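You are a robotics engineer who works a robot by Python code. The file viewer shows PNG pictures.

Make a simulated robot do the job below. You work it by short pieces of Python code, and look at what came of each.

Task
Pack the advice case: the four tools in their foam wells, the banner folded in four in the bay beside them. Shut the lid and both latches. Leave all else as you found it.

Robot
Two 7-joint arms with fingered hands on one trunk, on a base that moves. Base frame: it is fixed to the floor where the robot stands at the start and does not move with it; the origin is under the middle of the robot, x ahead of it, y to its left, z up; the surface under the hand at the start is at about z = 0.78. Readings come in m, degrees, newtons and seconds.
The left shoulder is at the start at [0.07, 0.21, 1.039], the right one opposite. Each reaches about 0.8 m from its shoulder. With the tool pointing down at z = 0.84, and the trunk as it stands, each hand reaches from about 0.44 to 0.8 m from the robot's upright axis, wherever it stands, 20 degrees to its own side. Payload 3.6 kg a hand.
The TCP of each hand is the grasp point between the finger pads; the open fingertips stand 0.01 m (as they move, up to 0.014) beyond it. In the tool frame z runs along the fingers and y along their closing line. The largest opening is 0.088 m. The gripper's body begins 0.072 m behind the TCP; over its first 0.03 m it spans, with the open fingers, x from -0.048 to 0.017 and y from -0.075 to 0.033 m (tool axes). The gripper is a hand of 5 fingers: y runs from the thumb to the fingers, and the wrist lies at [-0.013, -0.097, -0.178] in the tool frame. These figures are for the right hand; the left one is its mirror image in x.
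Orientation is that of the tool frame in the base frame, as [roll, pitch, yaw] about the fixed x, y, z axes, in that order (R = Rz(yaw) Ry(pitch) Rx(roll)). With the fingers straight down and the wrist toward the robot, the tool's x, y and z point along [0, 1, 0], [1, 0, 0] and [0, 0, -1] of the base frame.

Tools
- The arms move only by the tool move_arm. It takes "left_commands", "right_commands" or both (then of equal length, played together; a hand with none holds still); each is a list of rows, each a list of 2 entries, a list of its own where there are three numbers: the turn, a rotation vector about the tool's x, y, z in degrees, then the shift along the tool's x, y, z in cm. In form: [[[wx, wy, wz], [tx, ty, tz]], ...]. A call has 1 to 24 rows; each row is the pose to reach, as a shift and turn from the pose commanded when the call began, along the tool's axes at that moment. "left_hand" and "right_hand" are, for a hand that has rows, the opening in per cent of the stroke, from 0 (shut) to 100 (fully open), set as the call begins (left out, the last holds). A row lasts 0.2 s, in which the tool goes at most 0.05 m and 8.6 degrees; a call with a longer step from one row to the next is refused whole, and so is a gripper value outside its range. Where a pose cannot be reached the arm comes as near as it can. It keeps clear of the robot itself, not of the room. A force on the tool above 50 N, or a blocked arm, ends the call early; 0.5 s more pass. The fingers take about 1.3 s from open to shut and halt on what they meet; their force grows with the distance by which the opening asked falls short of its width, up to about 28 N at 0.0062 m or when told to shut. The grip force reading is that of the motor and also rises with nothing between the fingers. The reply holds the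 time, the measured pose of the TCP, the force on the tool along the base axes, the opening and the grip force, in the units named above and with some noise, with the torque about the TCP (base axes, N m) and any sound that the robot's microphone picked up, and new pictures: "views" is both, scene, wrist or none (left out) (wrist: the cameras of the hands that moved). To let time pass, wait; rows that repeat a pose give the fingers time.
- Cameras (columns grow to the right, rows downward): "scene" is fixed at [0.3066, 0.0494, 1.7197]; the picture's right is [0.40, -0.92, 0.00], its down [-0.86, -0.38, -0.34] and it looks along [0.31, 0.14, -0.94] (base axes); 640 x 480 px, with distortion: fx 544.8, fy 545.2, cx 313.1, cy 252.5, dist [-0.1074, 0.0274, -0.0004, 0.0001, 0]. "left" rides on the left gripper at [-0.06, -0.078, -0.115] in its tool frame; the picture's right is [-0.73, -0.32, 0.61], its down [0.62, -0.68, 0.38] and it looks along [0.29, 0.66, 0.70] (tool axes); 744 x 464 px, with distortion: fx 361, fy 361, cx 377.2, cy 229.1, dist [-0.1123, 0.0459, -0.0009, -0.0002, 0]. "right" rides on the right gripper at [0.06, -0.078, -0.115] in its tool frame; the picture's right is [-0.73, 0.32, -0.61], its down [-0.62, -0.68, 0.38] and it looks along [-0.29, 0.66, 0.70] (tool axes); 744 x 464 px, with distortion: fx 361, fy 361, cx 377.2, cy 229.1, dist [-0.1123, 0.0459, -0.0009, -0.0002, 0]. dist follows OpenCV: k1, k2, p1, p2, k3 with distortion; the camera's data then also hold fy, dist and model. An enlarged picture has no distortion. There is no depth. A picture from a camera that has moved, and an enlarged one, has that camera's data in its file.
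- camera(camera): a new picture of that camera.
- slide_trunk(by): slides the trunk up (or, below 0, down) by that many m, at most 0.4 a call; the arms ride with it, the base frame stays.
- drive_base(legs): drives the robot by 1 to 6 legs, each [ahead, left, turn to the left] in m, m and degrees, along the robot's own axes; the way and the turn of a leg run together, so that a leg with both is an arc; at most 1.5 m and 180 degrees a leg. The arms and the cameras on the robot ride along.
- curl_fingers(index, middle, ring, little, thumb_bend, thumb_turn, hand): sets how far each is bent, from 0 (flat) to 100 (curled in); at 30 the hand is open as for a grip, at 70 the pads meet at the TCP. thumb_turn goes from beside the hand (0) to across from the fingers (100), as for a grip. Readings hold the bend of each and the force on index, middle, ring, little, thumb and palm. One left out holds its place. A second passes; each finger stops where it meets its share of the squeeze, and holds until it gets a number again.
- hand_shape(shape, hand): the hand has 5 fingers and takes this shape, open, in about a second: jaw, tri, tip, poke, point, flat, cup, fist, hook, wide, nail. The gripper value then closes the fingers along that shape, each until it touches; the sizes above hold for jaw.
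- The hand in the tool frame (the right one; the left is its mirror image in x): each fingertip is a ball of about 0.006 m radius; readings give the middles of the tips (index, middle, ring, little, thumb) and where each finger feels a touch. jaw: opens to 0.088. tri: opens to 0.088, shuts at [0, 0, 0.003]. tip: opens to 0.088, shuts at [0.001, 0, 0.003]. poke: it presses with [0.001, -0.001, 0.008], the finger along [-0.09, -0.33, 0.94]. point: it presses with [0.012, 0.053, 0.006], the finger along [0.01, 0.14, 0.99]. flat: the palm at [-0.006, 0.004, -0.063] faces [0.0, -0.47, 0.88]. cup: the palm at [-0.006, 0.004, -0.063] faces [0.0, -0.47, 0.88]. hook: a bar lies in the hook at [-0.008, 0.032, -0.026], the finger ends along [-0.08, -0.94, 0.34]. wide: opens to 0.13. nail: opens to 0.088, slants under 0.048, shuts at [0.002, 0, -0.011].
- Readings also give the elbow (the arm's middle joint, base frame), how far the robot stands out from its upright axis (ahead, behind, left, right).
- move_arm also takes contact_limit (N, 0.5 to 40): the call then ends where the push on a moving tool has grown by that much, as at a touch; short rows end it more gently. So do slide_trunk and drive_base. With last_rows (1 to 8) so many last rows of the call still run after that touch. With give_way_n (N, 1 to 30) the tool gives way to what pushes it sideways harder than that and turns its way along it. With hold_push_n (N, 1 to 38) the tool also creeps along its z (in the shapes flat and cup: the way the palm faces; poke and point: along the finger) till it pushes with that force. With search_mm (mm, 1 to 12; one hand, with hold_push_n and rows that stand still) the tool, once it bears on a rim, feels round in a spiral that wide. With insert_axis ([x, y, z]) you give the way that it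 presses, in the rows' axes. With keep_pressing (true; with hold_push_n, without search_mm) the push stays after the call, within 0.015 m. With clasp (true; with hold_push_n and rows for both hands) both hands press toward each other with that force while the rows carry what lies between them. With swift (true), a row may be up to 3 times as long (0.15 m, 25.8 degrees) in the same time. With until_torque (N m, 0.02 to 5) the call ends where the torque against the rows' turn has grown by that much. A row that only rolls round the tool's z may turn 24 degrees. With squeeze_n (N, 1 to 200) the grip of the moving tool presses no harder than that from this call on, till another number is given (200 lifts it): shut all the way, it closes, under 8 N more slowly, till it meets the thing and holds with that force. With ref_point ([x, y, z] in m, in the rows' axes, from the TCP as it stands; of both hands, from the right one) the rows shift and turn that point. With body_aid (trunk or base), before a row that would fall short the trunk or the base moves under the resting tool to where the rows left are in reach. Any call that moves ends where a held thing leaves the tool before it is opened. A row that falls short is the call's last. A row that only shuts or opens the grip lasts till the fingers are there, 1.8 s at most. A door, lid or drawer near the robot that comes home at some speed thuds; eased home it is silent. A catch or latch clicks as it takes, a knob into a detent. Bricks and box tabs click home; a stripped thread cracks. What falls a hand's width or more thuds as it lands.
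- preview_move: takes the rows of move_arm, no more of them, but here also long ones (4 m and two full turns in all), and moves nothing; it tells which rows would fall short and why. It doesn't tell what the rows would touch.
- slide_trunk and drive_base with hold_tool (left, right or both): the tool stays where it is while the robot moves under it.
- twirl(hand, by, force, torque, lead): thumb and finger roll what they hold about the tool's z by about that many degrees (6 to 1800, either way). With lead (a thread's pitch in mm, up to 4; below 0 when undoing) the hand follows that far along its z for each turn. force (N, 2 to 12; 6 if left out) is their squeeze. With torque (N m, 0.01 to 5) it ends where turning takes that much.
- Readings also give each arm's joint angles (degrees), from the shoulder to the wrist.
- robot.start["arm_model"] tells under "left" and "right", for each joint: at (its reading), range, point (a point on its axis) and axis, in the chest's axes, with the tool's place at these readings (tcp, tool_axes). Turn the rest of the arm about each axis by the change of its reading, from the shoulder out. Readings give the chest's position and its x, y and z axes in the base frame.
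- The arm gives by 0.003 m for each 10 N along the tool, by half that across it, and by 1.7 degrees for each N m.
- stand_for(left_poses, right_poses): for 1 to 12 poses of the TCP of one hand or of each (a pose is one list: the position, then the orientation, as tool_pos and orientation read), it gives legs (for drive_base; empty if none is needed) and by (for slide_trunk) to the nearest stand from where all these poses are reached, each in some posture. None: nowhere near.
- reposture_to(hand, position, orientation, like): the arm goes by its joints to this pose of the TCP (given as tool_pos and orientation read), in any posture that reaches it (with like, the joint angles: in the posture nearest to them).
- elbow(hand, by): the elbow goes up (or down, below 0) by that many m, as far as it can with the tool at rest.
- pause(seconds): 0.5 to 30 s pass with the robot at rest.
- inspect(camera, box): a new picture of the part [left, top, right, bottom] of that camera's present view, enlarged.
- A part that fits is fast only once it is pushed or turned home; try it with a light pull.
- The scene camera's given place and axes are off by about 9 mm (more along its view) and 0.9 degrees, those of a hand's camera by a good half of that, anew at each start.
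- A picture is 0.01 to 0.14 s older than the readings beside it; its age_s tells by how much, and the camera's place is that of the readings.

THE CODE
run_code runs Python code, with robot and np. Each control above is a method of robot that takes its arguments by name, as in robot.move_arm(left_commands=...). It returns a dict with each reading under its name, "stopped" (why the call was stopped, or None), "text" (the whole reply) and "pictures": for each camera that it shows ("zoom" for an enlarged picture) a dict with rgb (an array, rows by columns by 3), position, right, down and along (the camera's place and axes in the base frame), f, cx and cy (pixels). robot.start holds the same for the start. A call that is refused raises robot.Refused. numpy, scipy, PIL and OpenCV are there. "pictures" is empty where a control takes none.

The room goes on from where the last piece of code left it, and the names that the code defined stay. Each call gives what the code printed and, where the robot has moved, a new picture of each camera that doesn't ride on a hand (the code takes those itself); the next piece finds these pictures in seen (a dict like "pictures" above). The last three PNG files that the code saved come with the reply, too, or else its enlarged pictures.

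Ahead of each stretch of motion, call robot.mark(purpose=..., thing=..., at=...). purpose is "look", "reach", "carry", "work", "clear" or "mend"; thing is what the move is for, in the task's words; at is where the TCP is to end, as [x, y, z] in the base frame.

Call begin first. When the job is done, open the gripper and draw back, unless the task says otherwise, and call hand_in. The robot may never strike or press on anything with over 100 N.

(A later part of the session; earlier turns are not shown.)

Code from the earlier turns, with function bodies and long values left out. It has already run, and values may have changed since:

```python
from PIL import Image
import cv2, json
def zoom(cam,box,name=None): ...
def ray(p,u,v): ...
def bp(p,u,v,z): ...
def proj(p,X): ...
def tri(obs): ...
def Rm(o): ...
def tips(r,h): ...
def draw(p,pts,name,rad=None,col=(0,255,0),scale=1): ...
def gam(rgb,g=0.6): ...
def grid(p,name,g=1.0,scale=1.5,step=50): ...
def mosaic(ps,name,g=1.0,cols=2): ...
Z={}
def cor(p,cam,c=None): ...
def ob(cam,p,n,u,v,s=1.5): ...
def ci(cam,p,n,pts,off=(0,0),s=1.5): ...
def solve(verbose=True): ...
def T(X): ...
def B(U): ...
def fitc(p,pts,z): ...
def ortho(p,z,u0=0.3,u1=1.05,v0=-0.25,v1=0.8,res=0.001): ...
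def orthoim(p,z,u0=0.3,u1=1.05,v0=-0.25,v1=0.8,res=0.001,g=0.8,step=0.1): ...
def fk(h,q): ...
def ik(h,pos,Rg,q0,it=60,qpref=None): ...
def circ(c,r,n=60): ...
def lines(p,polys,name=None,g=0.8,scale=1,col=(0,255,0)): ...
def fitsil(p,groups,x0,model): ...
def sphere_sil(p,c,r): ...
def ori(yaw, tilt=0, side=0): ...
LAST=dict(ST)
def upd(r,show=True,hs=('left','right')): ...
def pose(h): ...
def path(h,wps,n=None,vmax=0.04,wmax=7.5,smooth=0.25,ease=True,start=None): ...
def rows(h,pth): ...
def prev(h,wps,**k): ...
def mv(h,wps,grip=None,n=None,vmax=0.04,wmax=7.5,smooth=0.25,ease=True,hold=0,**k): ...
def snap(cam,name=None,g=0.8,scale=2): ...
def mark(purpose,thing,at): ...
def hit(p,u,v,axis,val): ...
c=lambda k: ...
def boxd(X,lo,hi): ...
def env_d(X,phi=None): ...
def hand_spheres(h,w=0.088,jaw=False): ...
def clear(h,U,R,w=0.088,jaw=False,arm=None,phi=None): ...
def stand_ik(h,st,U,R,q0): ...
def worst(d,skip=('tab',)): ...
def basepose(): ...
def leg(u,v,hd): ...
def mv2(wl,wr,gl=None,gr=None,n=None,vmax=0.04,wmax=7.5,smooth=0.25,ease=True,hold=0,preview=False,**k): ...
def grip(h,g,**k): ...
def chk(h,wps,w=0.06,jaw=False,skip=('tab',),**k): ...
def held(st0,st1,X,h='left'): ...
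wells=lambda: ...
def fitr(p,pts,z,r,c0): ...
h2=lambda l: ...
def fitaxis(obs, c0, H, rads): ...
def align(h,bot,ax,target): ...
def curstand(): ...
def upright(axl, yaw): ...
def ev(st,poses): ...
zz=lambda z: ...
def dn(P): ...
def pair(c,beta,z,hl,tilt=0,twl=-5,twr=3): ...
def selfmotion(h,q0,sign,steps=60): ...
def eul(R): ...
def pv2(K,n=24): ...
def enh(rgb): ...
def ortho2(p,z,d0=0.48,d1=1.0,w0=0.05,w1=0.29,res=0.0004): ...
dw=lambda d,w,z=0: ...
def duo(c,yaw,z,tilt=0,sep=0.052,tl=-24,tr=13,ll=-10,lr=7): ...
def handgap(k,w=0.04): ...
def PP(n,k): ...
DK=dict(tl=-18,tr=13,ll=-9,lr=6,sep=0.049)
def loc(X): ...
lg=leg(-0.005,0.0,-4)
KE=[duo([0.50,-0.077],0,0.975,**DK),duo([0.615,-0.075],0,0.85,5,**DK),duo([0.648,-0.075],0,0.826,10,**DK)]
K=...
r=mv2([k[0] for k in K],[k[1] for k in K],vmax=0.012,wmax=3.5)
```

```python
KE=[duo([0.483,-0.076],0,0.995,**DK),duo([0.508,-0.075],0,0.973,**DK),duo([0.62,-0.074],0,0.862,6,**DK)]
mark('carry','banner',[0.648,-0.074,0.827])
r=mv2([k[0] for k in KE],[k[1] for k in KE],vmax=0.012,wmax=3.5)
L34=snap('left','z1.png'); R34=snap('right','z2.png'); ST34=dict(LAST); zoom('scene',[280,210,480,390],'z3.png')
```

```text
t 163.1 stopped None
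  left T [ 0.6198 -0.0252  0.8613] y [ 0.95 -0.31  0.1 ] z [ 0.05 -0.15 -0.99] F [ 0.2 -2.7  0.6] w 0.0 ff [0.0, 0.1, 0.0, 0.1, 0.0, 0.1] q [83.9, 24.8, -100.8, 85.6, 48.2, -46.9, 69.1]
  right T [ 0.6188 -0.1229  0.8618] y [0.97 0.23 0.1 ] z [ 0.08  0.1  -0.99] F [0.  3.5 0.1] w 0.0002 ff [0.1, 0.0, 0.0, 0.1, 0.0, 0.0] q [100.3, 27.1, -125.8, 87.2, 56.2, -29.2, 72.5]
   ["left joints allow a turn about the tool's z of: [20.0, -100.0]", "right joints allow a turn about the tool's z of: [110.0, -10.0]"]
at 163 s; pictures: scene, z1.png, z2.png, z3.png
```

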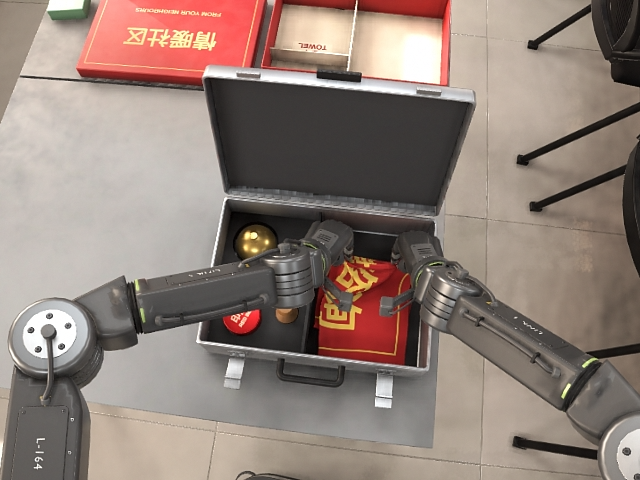

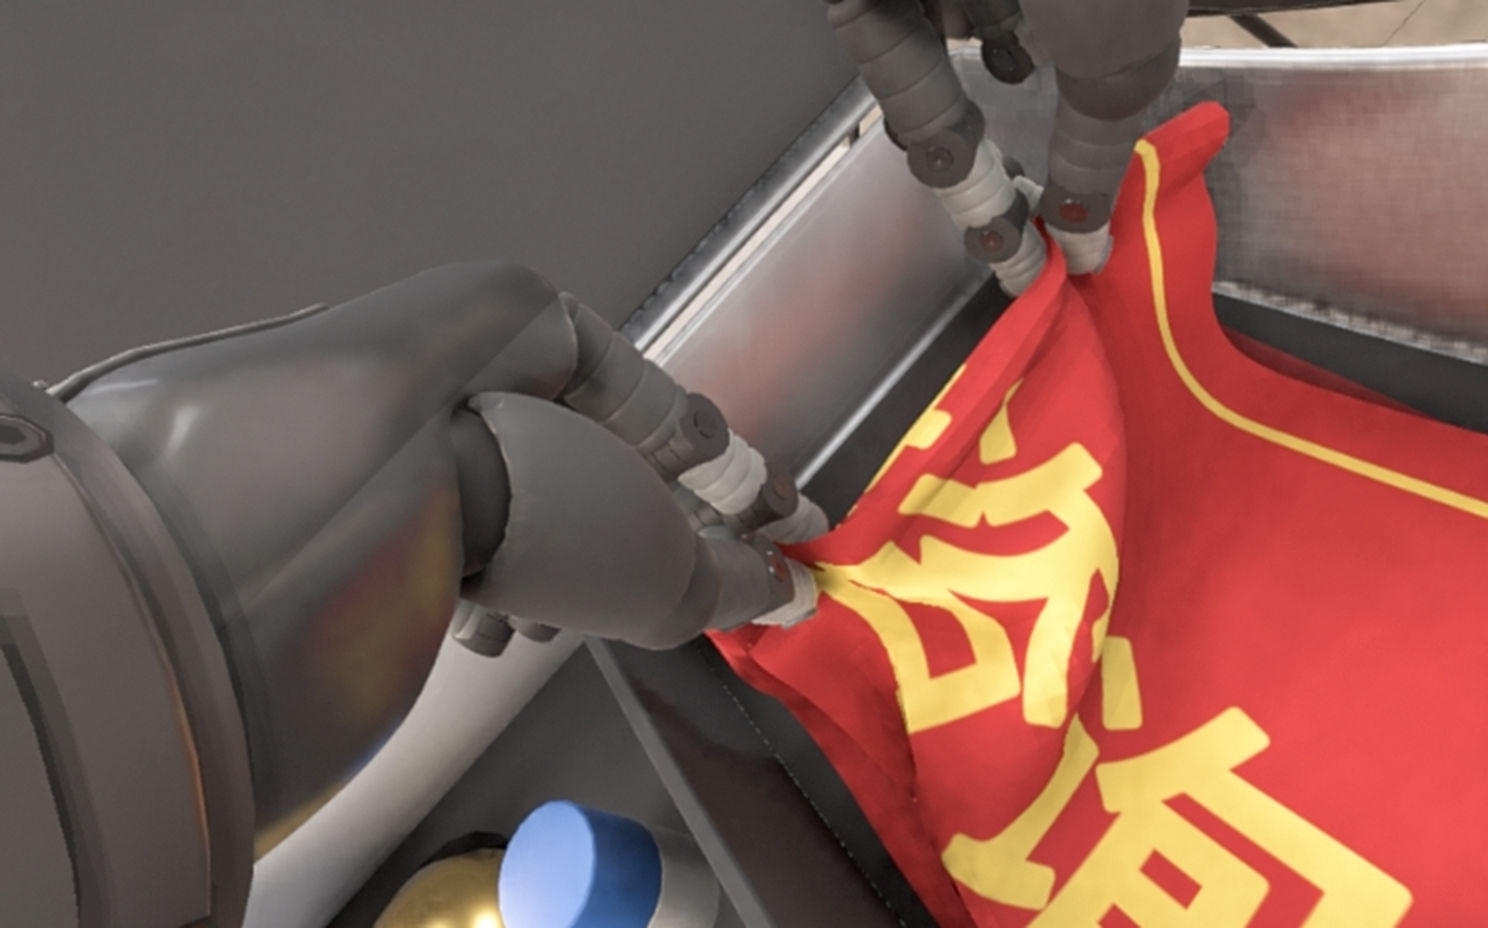

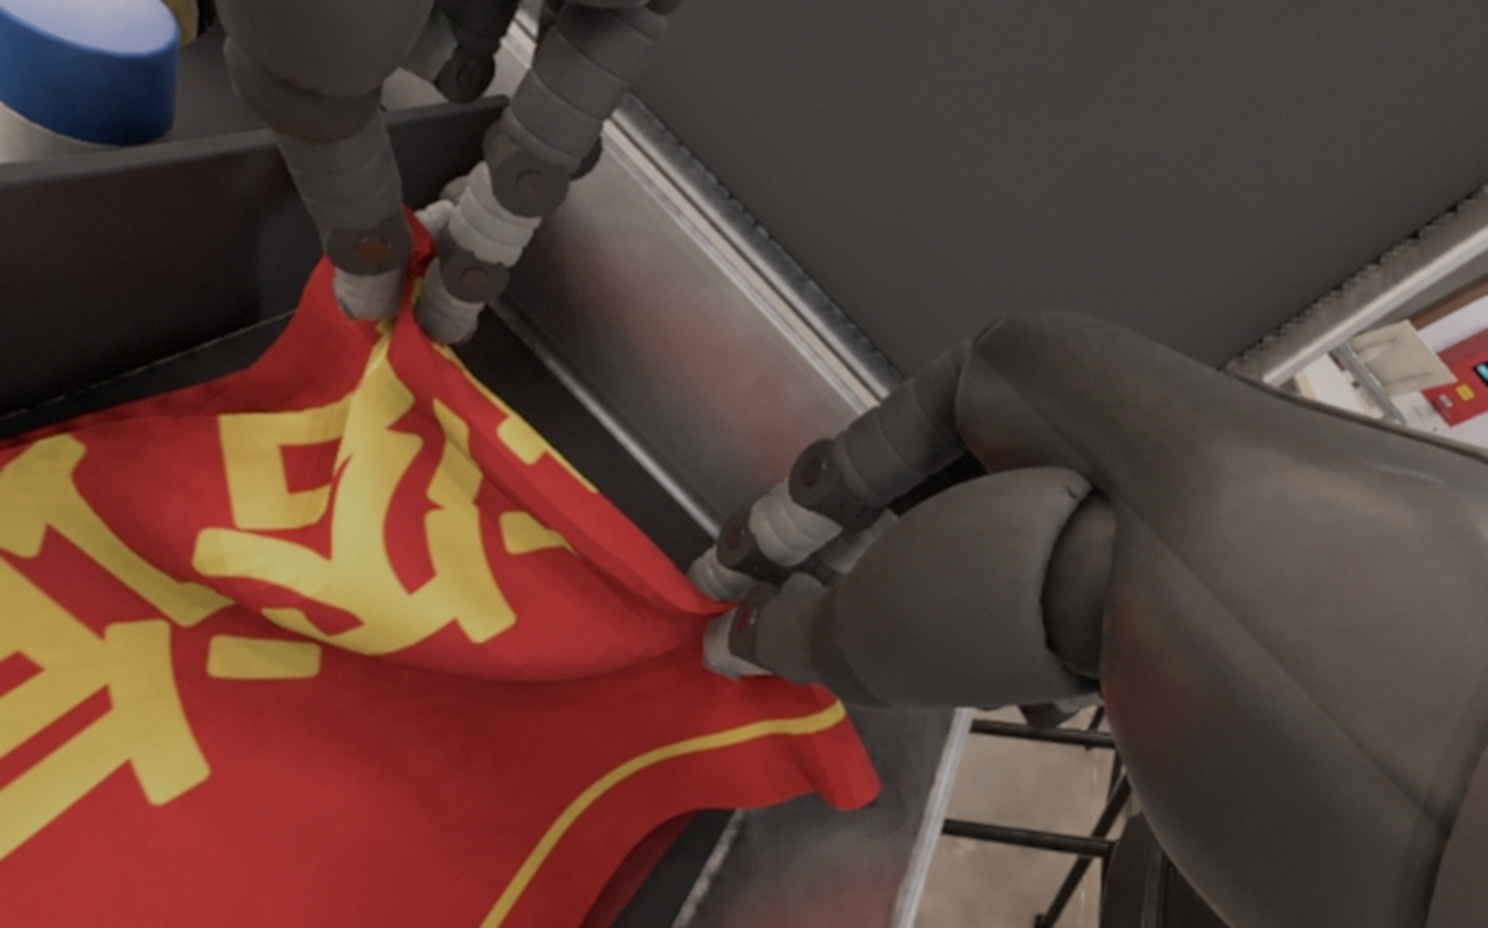

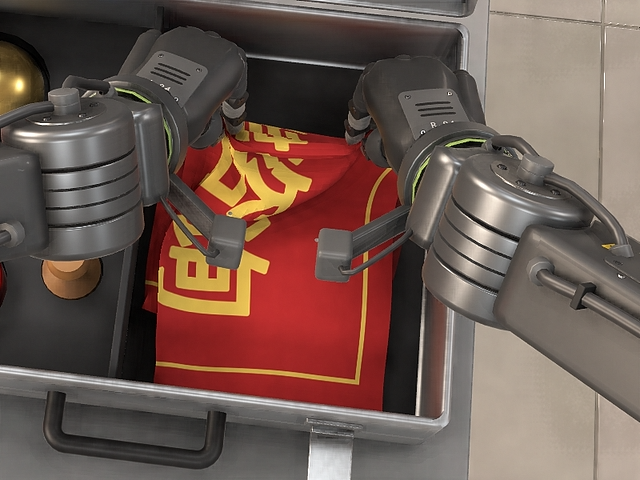

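```python
Z['s34']=zoom('scene',[295,285,375,370]); grid(Z['s34'],'z2.png',0.7,2)
Z['s34b']=zoom('scene',[290,215,450,380])
orthoim(cor(Z['s34b'],'scene'),0.797,0.44,0.72,-0.19,0.04,0.0003,step=0.025).save('z1.png')
```

```text
at 163 s; pictures: z2.png, z1.png
```

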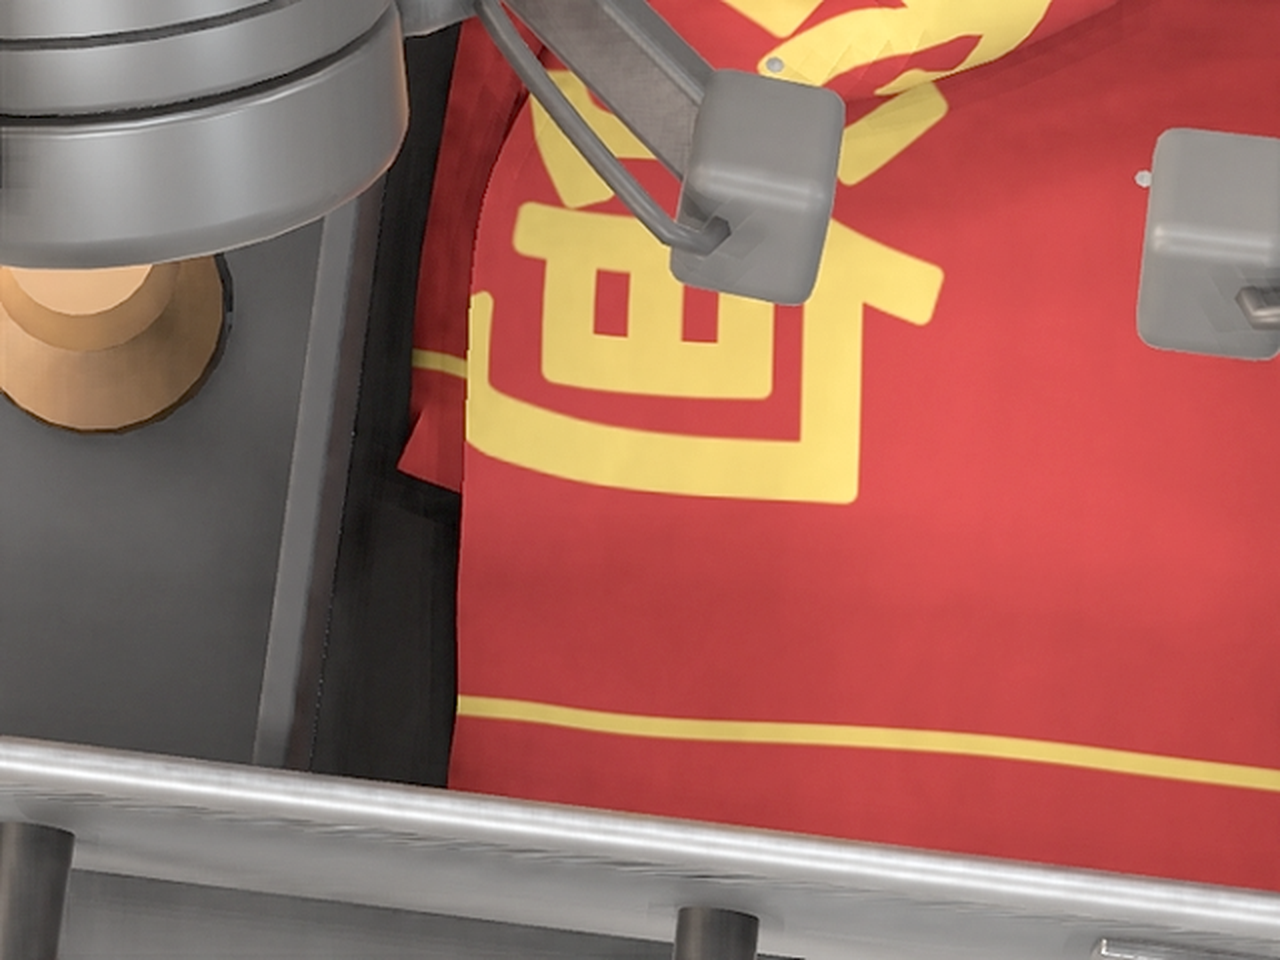

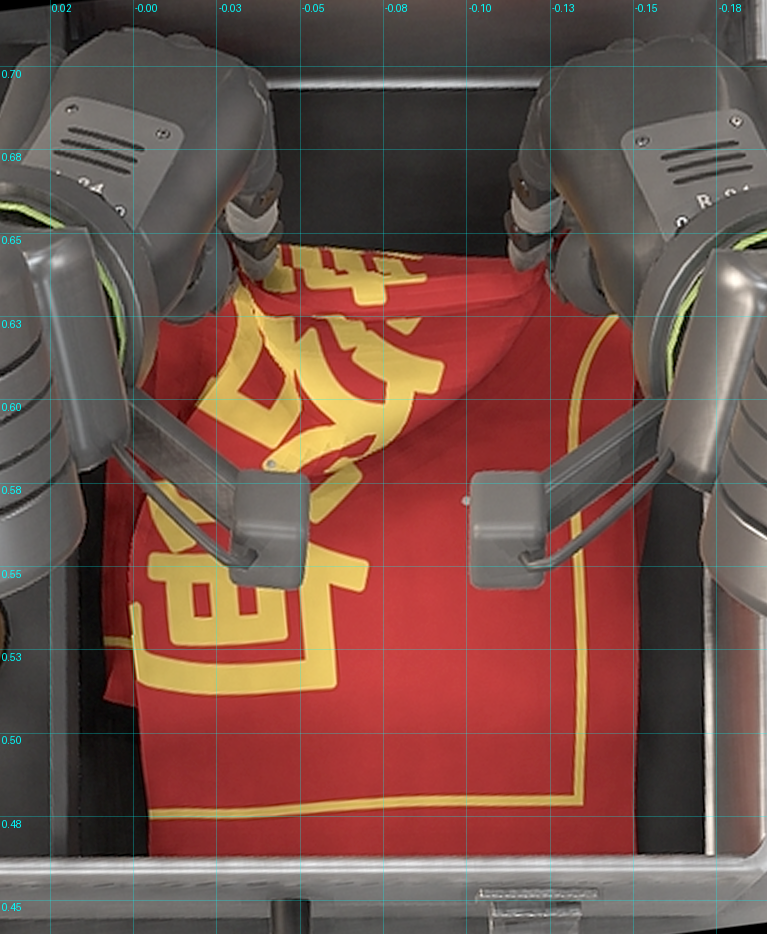

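```python
ql=cor(L34,'left'); qr=cor(R34,'right')
def intool(h,X,st): return (X-np.array(st[h+'_tool_pos']))@Rm(st[h+'_orientation'])
for n,a_,b_ in [('R PIP',(935,158),(818,472)),('R DIP',(992,240),(735,540)),('R thumb IP',(1073,210),(743,622))]:
    X,e=tri([(ql,a_[0]/2,a_[1]/2),(qr,b_[0]/2,b_[1]/2)]); print(n,intool('right',X,ST34),e)
for n,a_,b_ in [('L PIP',(703,428),(530,182)),('L DIP',(780,495),(473,280))]:
    X,e=tri([(ql,a_[0]/2,a_[1]/2),(qr,b_[0]/2,b_[1]/2)]); print(n,intool('left',X,ST34),e)
X,e=tri([(ql,1225/2,115/2),(qr,876/2,790/2)]); print('fold right end',T(X),e)
def hand_spheres(h,w=0.088,jaw=False):
    y=w/2+0.006; k=w/0.088; s=[]
    for x in [-0.0067,0.0064]+([0.022,0.036] if jaw else []):
        e=0.004 if x>0 else 0
        s+=[(x,y,0.003,0.0065),(x,0.011+e+0.04*k,-0.010,0.0075),(x*1.3,0.021+e+0.03*k,-0.028,0.009),(x*1.4,0.021+0.018*k,-0.05,0.009)]
    s+=[(0,-y,0.002,0.0065),(0,-y-0.004,-0.014,0.008),(0,-0.018-0.03*k,-0.036,0.010),(-0.002,-0.026-0.014*k,-0.06,0.016)]
    for x in (-0.005,0.014,0.033): s+=[(x,0.018,-0.068,0.015),(x,-0.005,-0.085,0.016),(x*0.8+0.003,-0.03,-0.1,0.02)]
    s+=[(0.025,0.012,-0.04,0.012),(0.036,0.008,-0.048,0.011)]
    s+=[(0.0126,-0.058,-0.125,0.037),(0.0126,-0.075,-0.15,0.037),(0.0126,-0.097,-0.178,0.05),(-0.063,-0.085,-0.122,0.02),(-0.035,-0.075,-0.13,0.012)]
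    s=np.array(s)
    if h=='right': s[:,0]*=-1
    return s
for u,z,t in [(0.665,0.825,15),(0.67,0.825,22),(0.675,0.83,28),(0.68,0.835,32),(0.675,0.82,25)]:
    k=duo([u,-0.073],0,z,t,**DK)
    print(u,z,t,[(w,worst(clear('left',*k[0],w)),worst(clear('right',*k[1],w))) for w in (0.0,0.02)],pv2([k],n=6))
```

```text
R PIP [ 0.0121  0.0191 -0.0275] [0.0003, 0.0003]
R DIP [ 0.0124  0.0106 -0.0072] [0.0002, 0.0002]
R thumb IP [ 0.0062 -0.0056 -0.0117] [0.0003, 0.0003]
L PIP [-0.0141  0.0129 -0.0305] [0.0008, 0.0008]
L DIP [-0.0129  0.0075 -0.0075] [0.0007, 0.0007]
fold right end [ 0.6117 -0.1652  0.8604] [0.0027, 0.0027]
0.665 0.825 15 [(0.0, ('wb', (0.007, 6)), ('wb', (0.008, 6))), (0.02, ('wb', (0.001, 6)), ('wb', (0.002, 6)))] ['every row is in reach']
0.67 0.825 22 [(0.0, ('wb', (0.006, 6)), ('wb', (0.007, 6))), (0.02, ('wb', (0.0, 6)), ('wb', (0.001, 6)))] ['every row is in reach']
0.675 0.83 28 [(0.0, ('wb', (0.006, 6)), ('wb', (0.007, 6))), (0.02, ('wb', (0.0, 5)), ('wb', (0.001, 5)))] ['every row is in reach']
0.68 0.835 32 [(0.0, ('wb', (0.004, 5)), ('wb', (0.005, 5))), (0.02, ('wb', (-0.003, 5)), ('wb', (-0.003, 5)))] ['every row is in reach']
0.675 0.82 25 [(0.0, ('wb', (0.003, 6)), ('wb', (0.004, 6))), (0.02, ('wb', (-0.003, 6)), ('wb', (-0.002, 6)))] ['every row is in reach']
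at 163 s; pictures: scene
```

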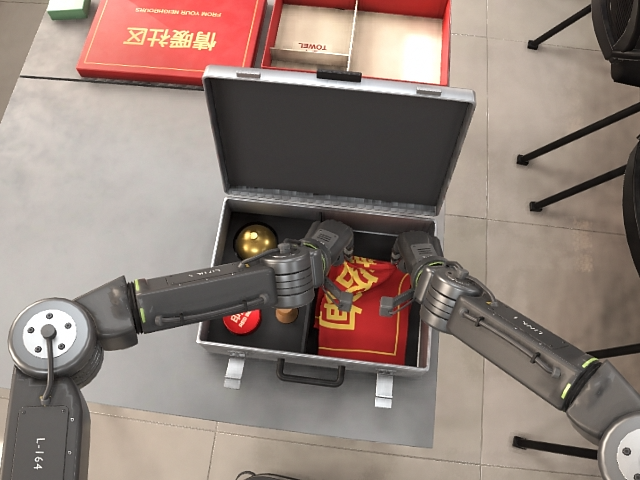

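```python
KE=[duo([0.655,-0.073],0,0.84,20,**DK),duo([0.673,-0.073],0,0.828,28,**DK)]
mark('carry','banner',[0.673,-0.073,0.828])
r=mv2([k[0] for k in KE],[k[1] for k in KE],vmax=0.008,wmax=3.5,contact_limit=6)
L35=snap('left','z2.png'); R35=snap('right','z3.png'); ST35=dict(LAST)
Z['s35']=zoom('scene',[290,215,450,380])
orthoim(cor(Z['s35'],'scene'),0.797,0.44,0.72,-0.19,0.04,0.0003,step=0.025).save('z1.png')
```

```text
t 166.4 stopped None
  left T [ 0.6726 -0.0252  0.8286] y [ 0.84 -0.31  0.45] z [ 0.43 -0.14 -0.89] F [-0.9 -2.8  0. ] w 0.0 ff [0.0, 0.0, 0.0, 0.0, 0.0, 0.1] q [70.9, 22.5, -96.2, 78.2, 6.1, -41.3, 84.7]
  right T [ 0.6738 -0.1233  0.8276] y [0.86 0.23 0.46] z [ 0.45  0.1  -0.89] F [-0.7  3.1  0.5] w 0.0002 ff [0.0, 0.1, 0.0, 0.1, 0.0, 0.1] q [78.1, 28.6, -107.4, 78.9, 2.9, -32.0, 94.8]
   ["left joints allow a turn about the tool's z of: [100.0, -60.0]", "right joints allow a turn about the tool's z of: [120.0, -90.0]"]
at 166 s; pictures: scene, z2.png, z3.png, z1.png
```

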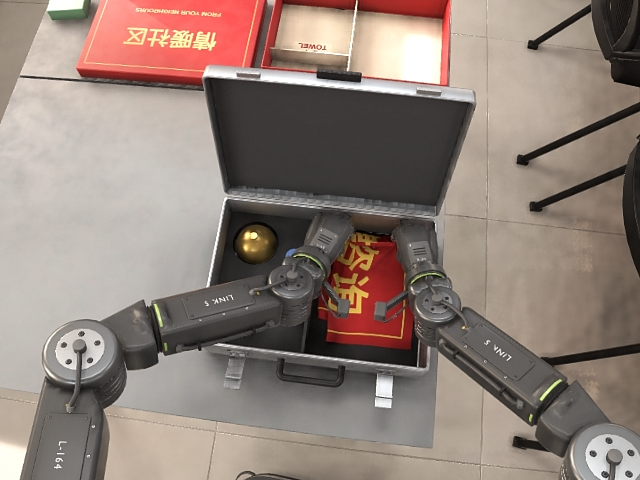

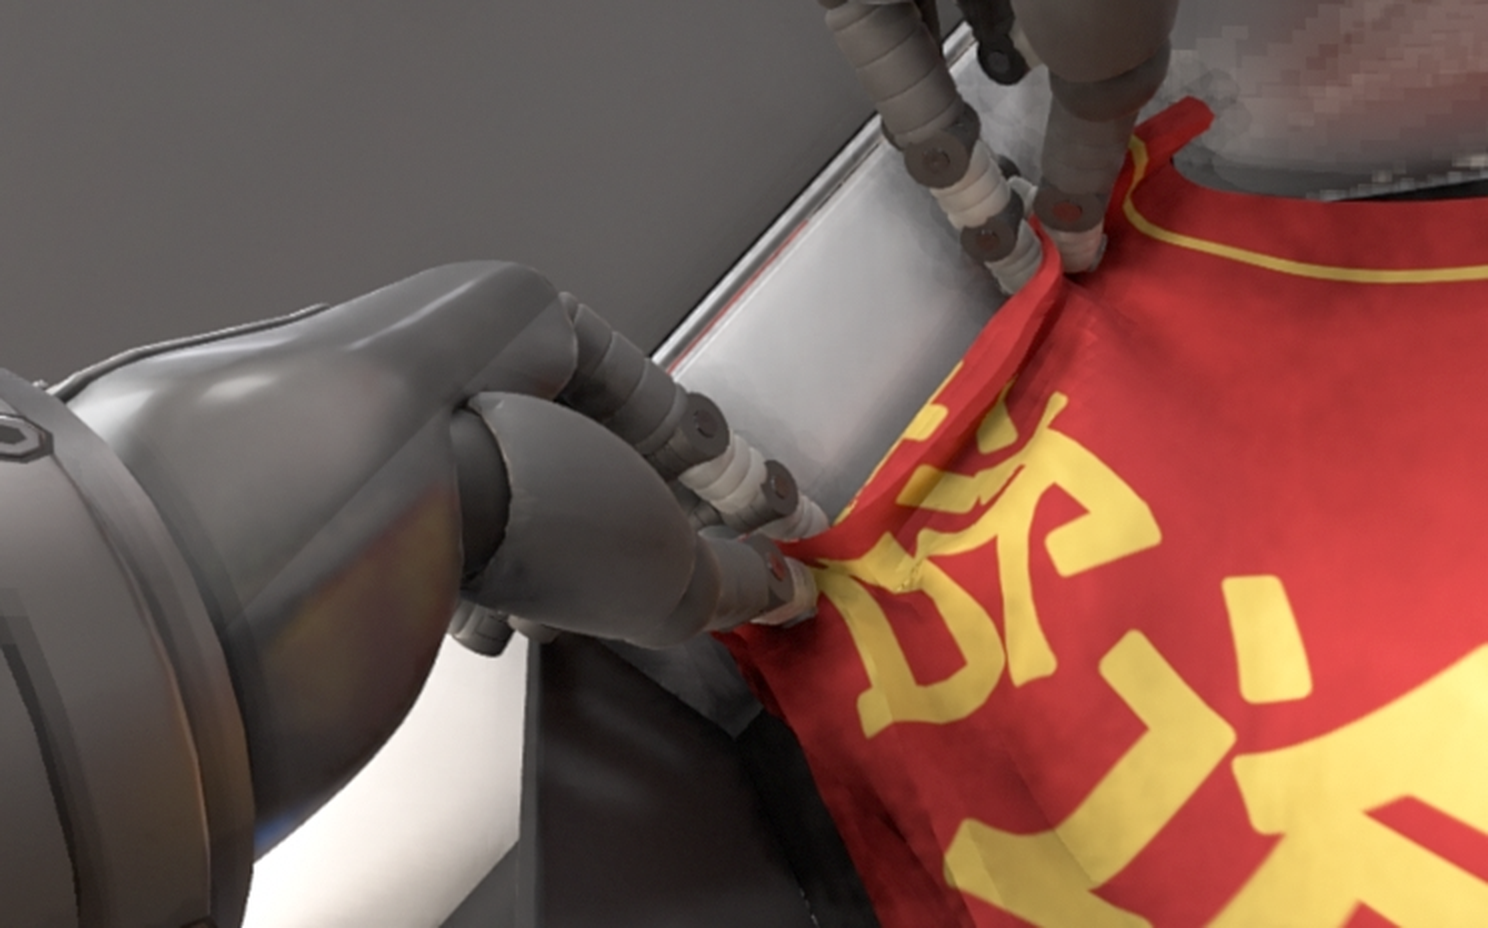

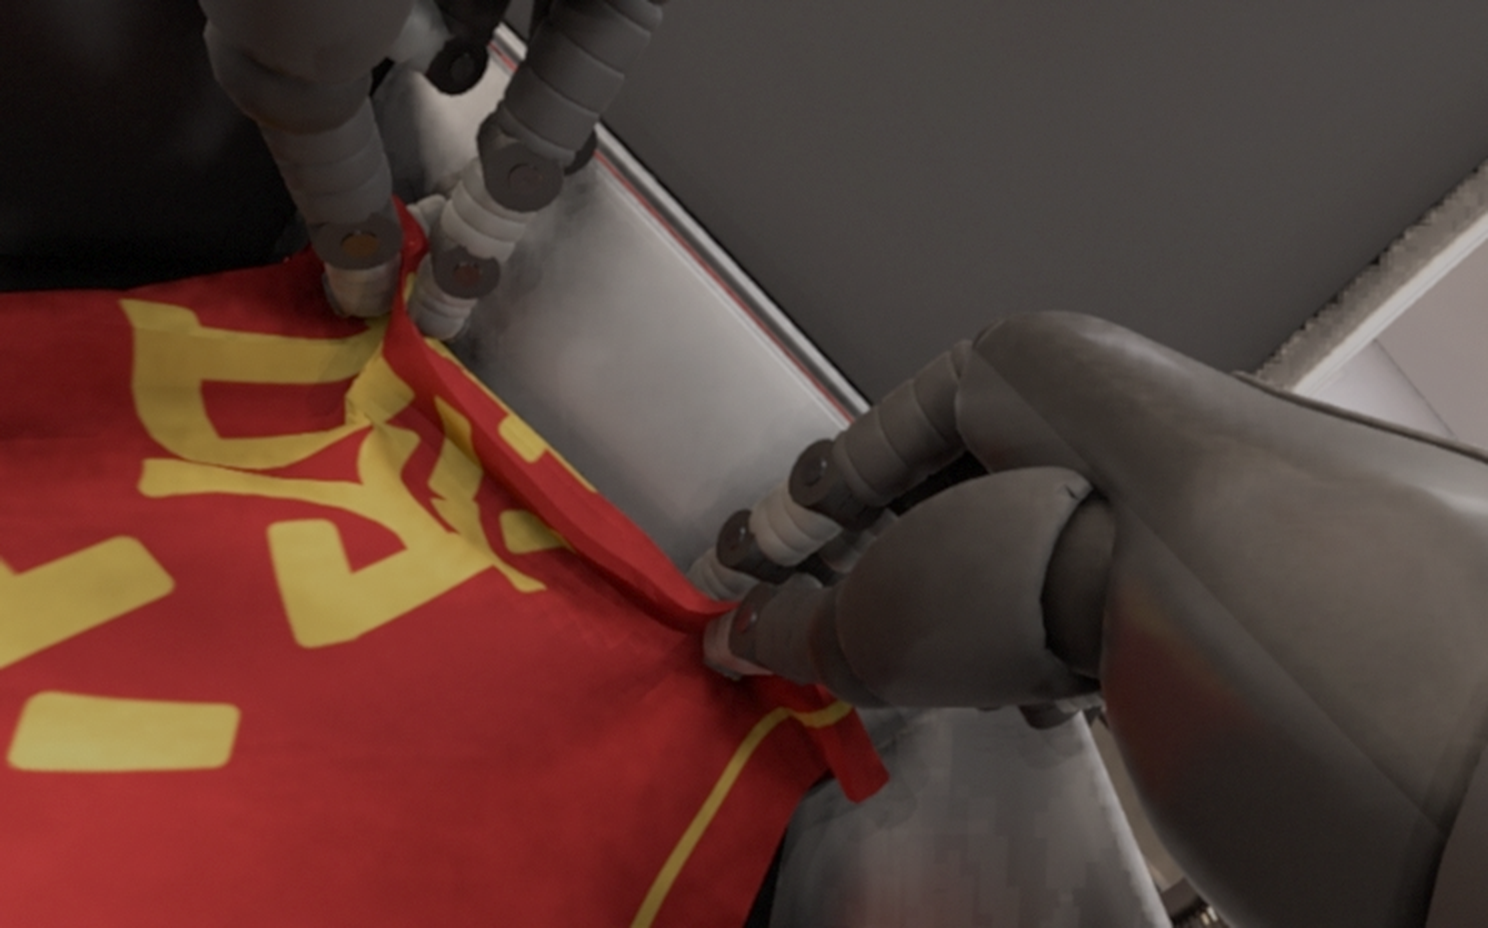

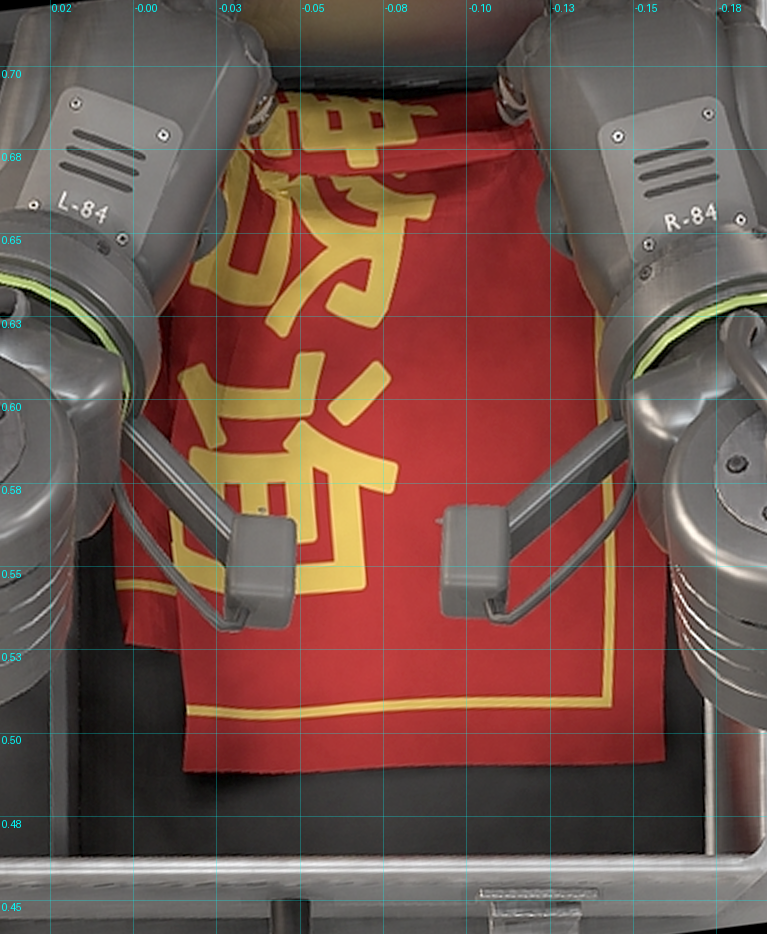

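```python
acc=[]
for i in range(4):
    p=zoom('scene',[315,285,425,360]); acc.append(p['rgb'].astype(float))
p=dict(p); p['rgb']=np.mean(acc,0).astype(np.uint8); Z['s35h']=p
a=Image.fromarray(p['rgb']); b=enh(p['rgb']); mosaic([a,b],'z1.png')
print([np.abs(acc[0]-x).mean() for x in acc])
```

```text
[np.float64(0.0), np.float64(0.8318489583333334), np.float64(0.8319780815972222), np.float64(0.8312782118055555)]
at 166 s; pictures: z1.png
```

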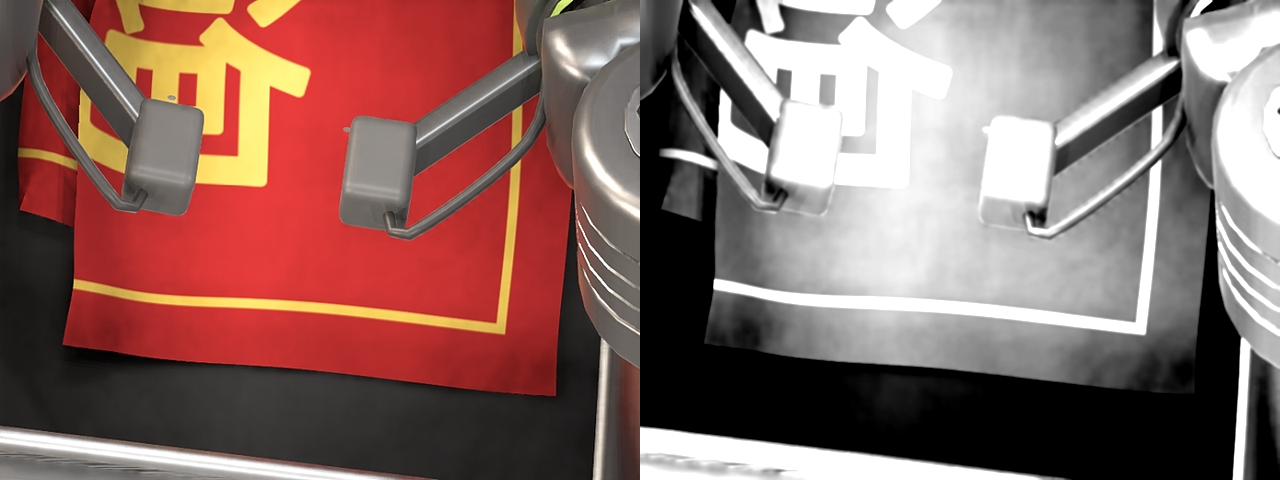

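```python
mark('clear','banner',[0.66,-0.073,0.92])
k=duo([0.670,-0.073],0,0.827,28,**DK)
r=mv2([k[0]],[k[1]],gl=26,gr=26,n=1,hold=3)
DK2=dict(DK); DK2['sep']=0.055
K=[duo([0.670,-0.073],0,0.865,28,**DK),duo([0.655,-0.073],0,0.925,24,**DK2)]
for k in K: print(worst(clear('left',*k[0],0.023)),worst(clear('right',*k[1],0.023)))
r=mv2([k[0] for k in K],[k[1] for k in K],vmax=0.015)
L36=snap('left','z2.png',0.7); R36=snap('right','z3.png',0.7); ST36=dict(LAST)
Z['s36']=zoom('scene',[290,215,450,380]); grid(Z['s36'],'z1.png',0.8,2)
```

```text
t 167.8 stopped None
  left T [ 0.6696 -0.0228  0.8268] y [ 0.84 -0.31  0.45] z [ 0.42 -0.16 -0.89] F [-3.7  1.2 -0.8] w 0.0239 ff [0.0, 4.0, 0.1, 0.0, 0.0, 0.0] q [71.5, 23.0, -97.6, 78.6, 5.9, -40.4, 86.4]
  right T [ 0.6698 -0.1203  0.8294] y [0.86 0.22 0.46] z [ 0.45  0.1  -0.89] F [-3.3 -0.5 -0.8] w 0.0234 ff [0.0, 2.6, 0.0, 0.0, 0.0, 0.0] q [77.8, 28.8, -107.3, 79.8, 2.5, -32.9, 95.0]
   ['left_mean force: [-2.78, -0.39, -0.88]', 'left_touch: [-, [0.0096, 0.0371, -0.0066], -, -, -]', 'right_mean force: [-1.54, -0.7, -0.55]', 'right_touch: [-, [-0.0092, 0.0345, -0.0028], -, -, -]', "left joints allow a turn about the tool's z of: [100.0, -60.0]", "right joints allow a turn about the tool's z of: [130.0, -100.0]"]
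('wb', (0.01, 4)) ('wb', (0.01, 4))
('lid', (0.043, 4)) ('lid', (0.043, 4))
t 170.2 stopped None
  left T [ 0.6558 -0.019   0.9243] y [ 0.87 -0.31  0.38] z [ 0.36 -0.14 -0.92] F [0.7 0.1 0.1] w 0.0244 ff [0.1, 0.0, 0.0, 0.1, 0.0, 0.0] q [84.5, 27.7, -97.4, 90.7, 26.8, -48.7, 76.5]
  right T [ 0.6565 -0.1287  0.9243] y [0.89 0.22 0.4 ] z [ 0.38  0.1  -0.92] F [ 0.8 -0.4 -0.1] w 0.0235 ff [0.1, 0.0, 0.1, 0.0, 0.0, 0.0] q [95.6, 33.4, -113.9, 91.5, 26.4, -34.8, 85.1]
   ["left joints allow a turn about the tool's z of: [40.0, -110.0]", "right joints allow a turn about the tool's z of: [130.0, -110.0]"]
at 170 s; pictures: scene, z2.png, z3.png, z1.png
```

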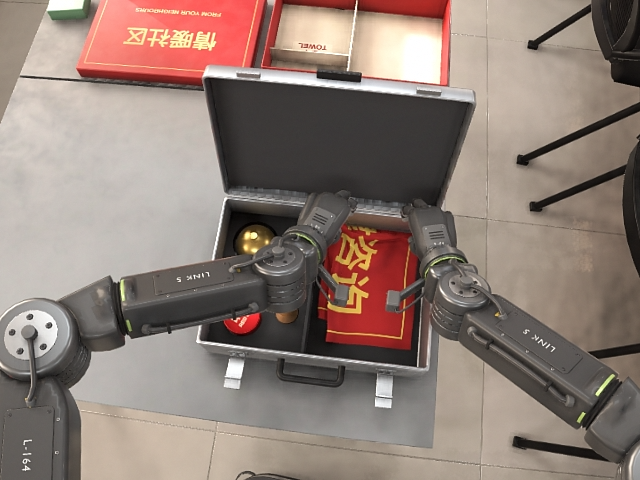

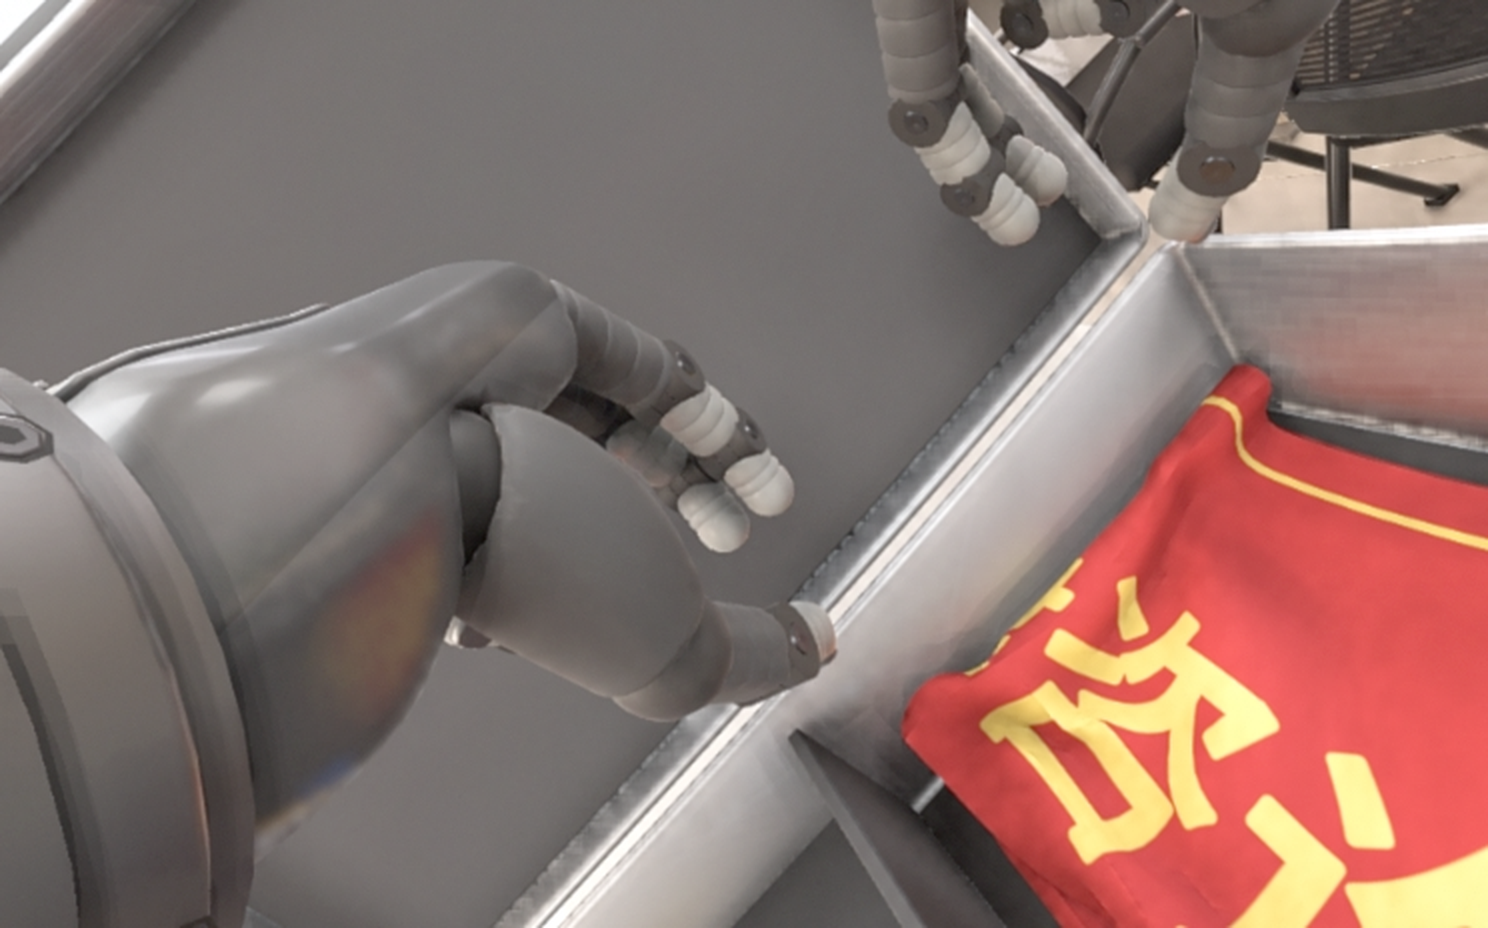

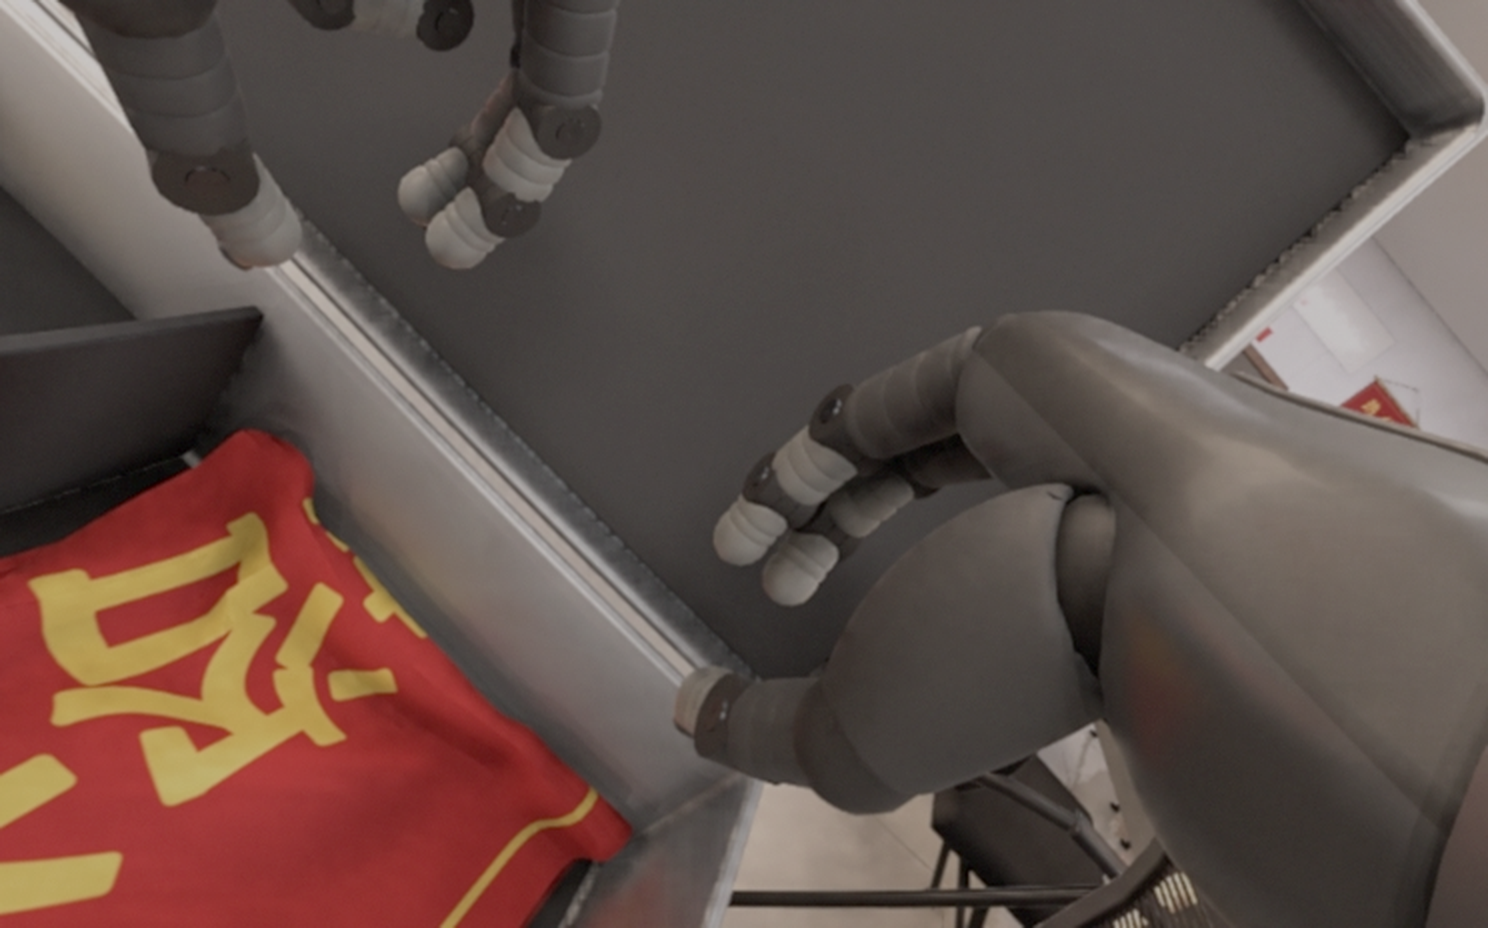

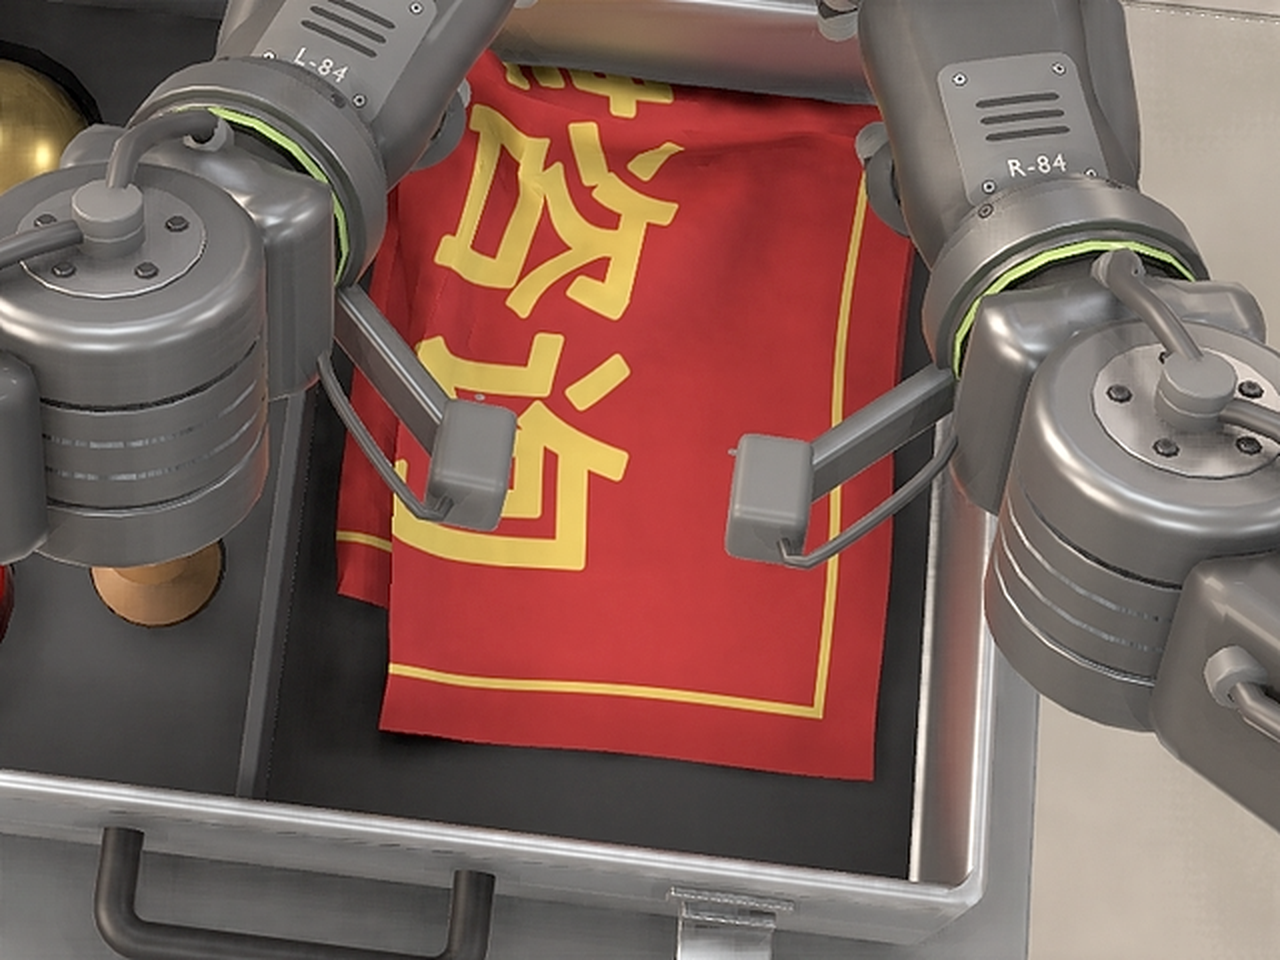

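```python
ql=cor(L36,'left'); qr=cor(R36,'right')
for n,a_,b_ in [('left peak',(912,715),(250,432)),('right peak',(1250,367),(632,832)),('yellow R',(1205,402),(597,792)),('mid',(1072,605),(383,622)),('口 corner',(982,722),(230,522)),('口 low',(1088,863),(30,582)),('次',(1278,728),(168,805)),('dot',(1360,845),(118,880))]:
    X,e=tri([(ql,a_[0]/2,a_[1]/2),(qr,b_[0]/2,b_[1]/2)]); print(n,T(X),e)
z=zoom('scene',[345,360,425,420]); print(cv2.phaseCorrelate(cv2.cvtColor(Z['latR']['rgb'][:400,:480],cv2.COLOR_RGB2GRAY).astype(float),cv2.cvtColor(z['rgb'][:400,:480],cv2.COLOR_RGB2GRAY).astype(float)))
z=zoom('scene',[195,55,275,115]); print(cv2.phaseCorrelate(cv2.cvtColor(Z['lidTL']['rgb'],cv2.COLOR_RGB2GRAY).astype(float),cv2.cvtColor(z['rgb'],cv2.COLOR_RGB2GRAY).astype(float)))
Z['l36']=zoom('left',[420,160,744,464]); Z['r36']=zoom('right',[0,190,340,464]); mosaic([Z['l36'],Z['r36']],'z1.png',0.6)
```

```text
left peak [ 0.6788 -0.01    0.84  ] [0.0003, 0.0003]
right peak [ 0.6949 -0.1714  0.8117] [0.0026, 0.0026]
yellow R [ 0.7024 -0.1559  0.8078] [0.0012, 0.0012]
mid [ 0.6908 -0.069   0.8083] [0.0018, 0.0018]
口 corner [ 0.6732 -0.0221  0.8196] [0.0017, 0.0017]
口 low [ 0.6294 -0.0142  0.8122] [0.0007, 0.0007]
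次 [ 0.6234 -0.0717  0.7975] [0.0006, 0.0006]
dot [ 0.6291 -0.0702  0.7229] [0.0065, 0.0065]
((0.07281101595711448, -0.04845163612549186), 0.8384051854708429)
((-0.012250565291878956, -0.022296967974369863), 0.9373359076988669)
at 170 s; pictures: z1.png
```

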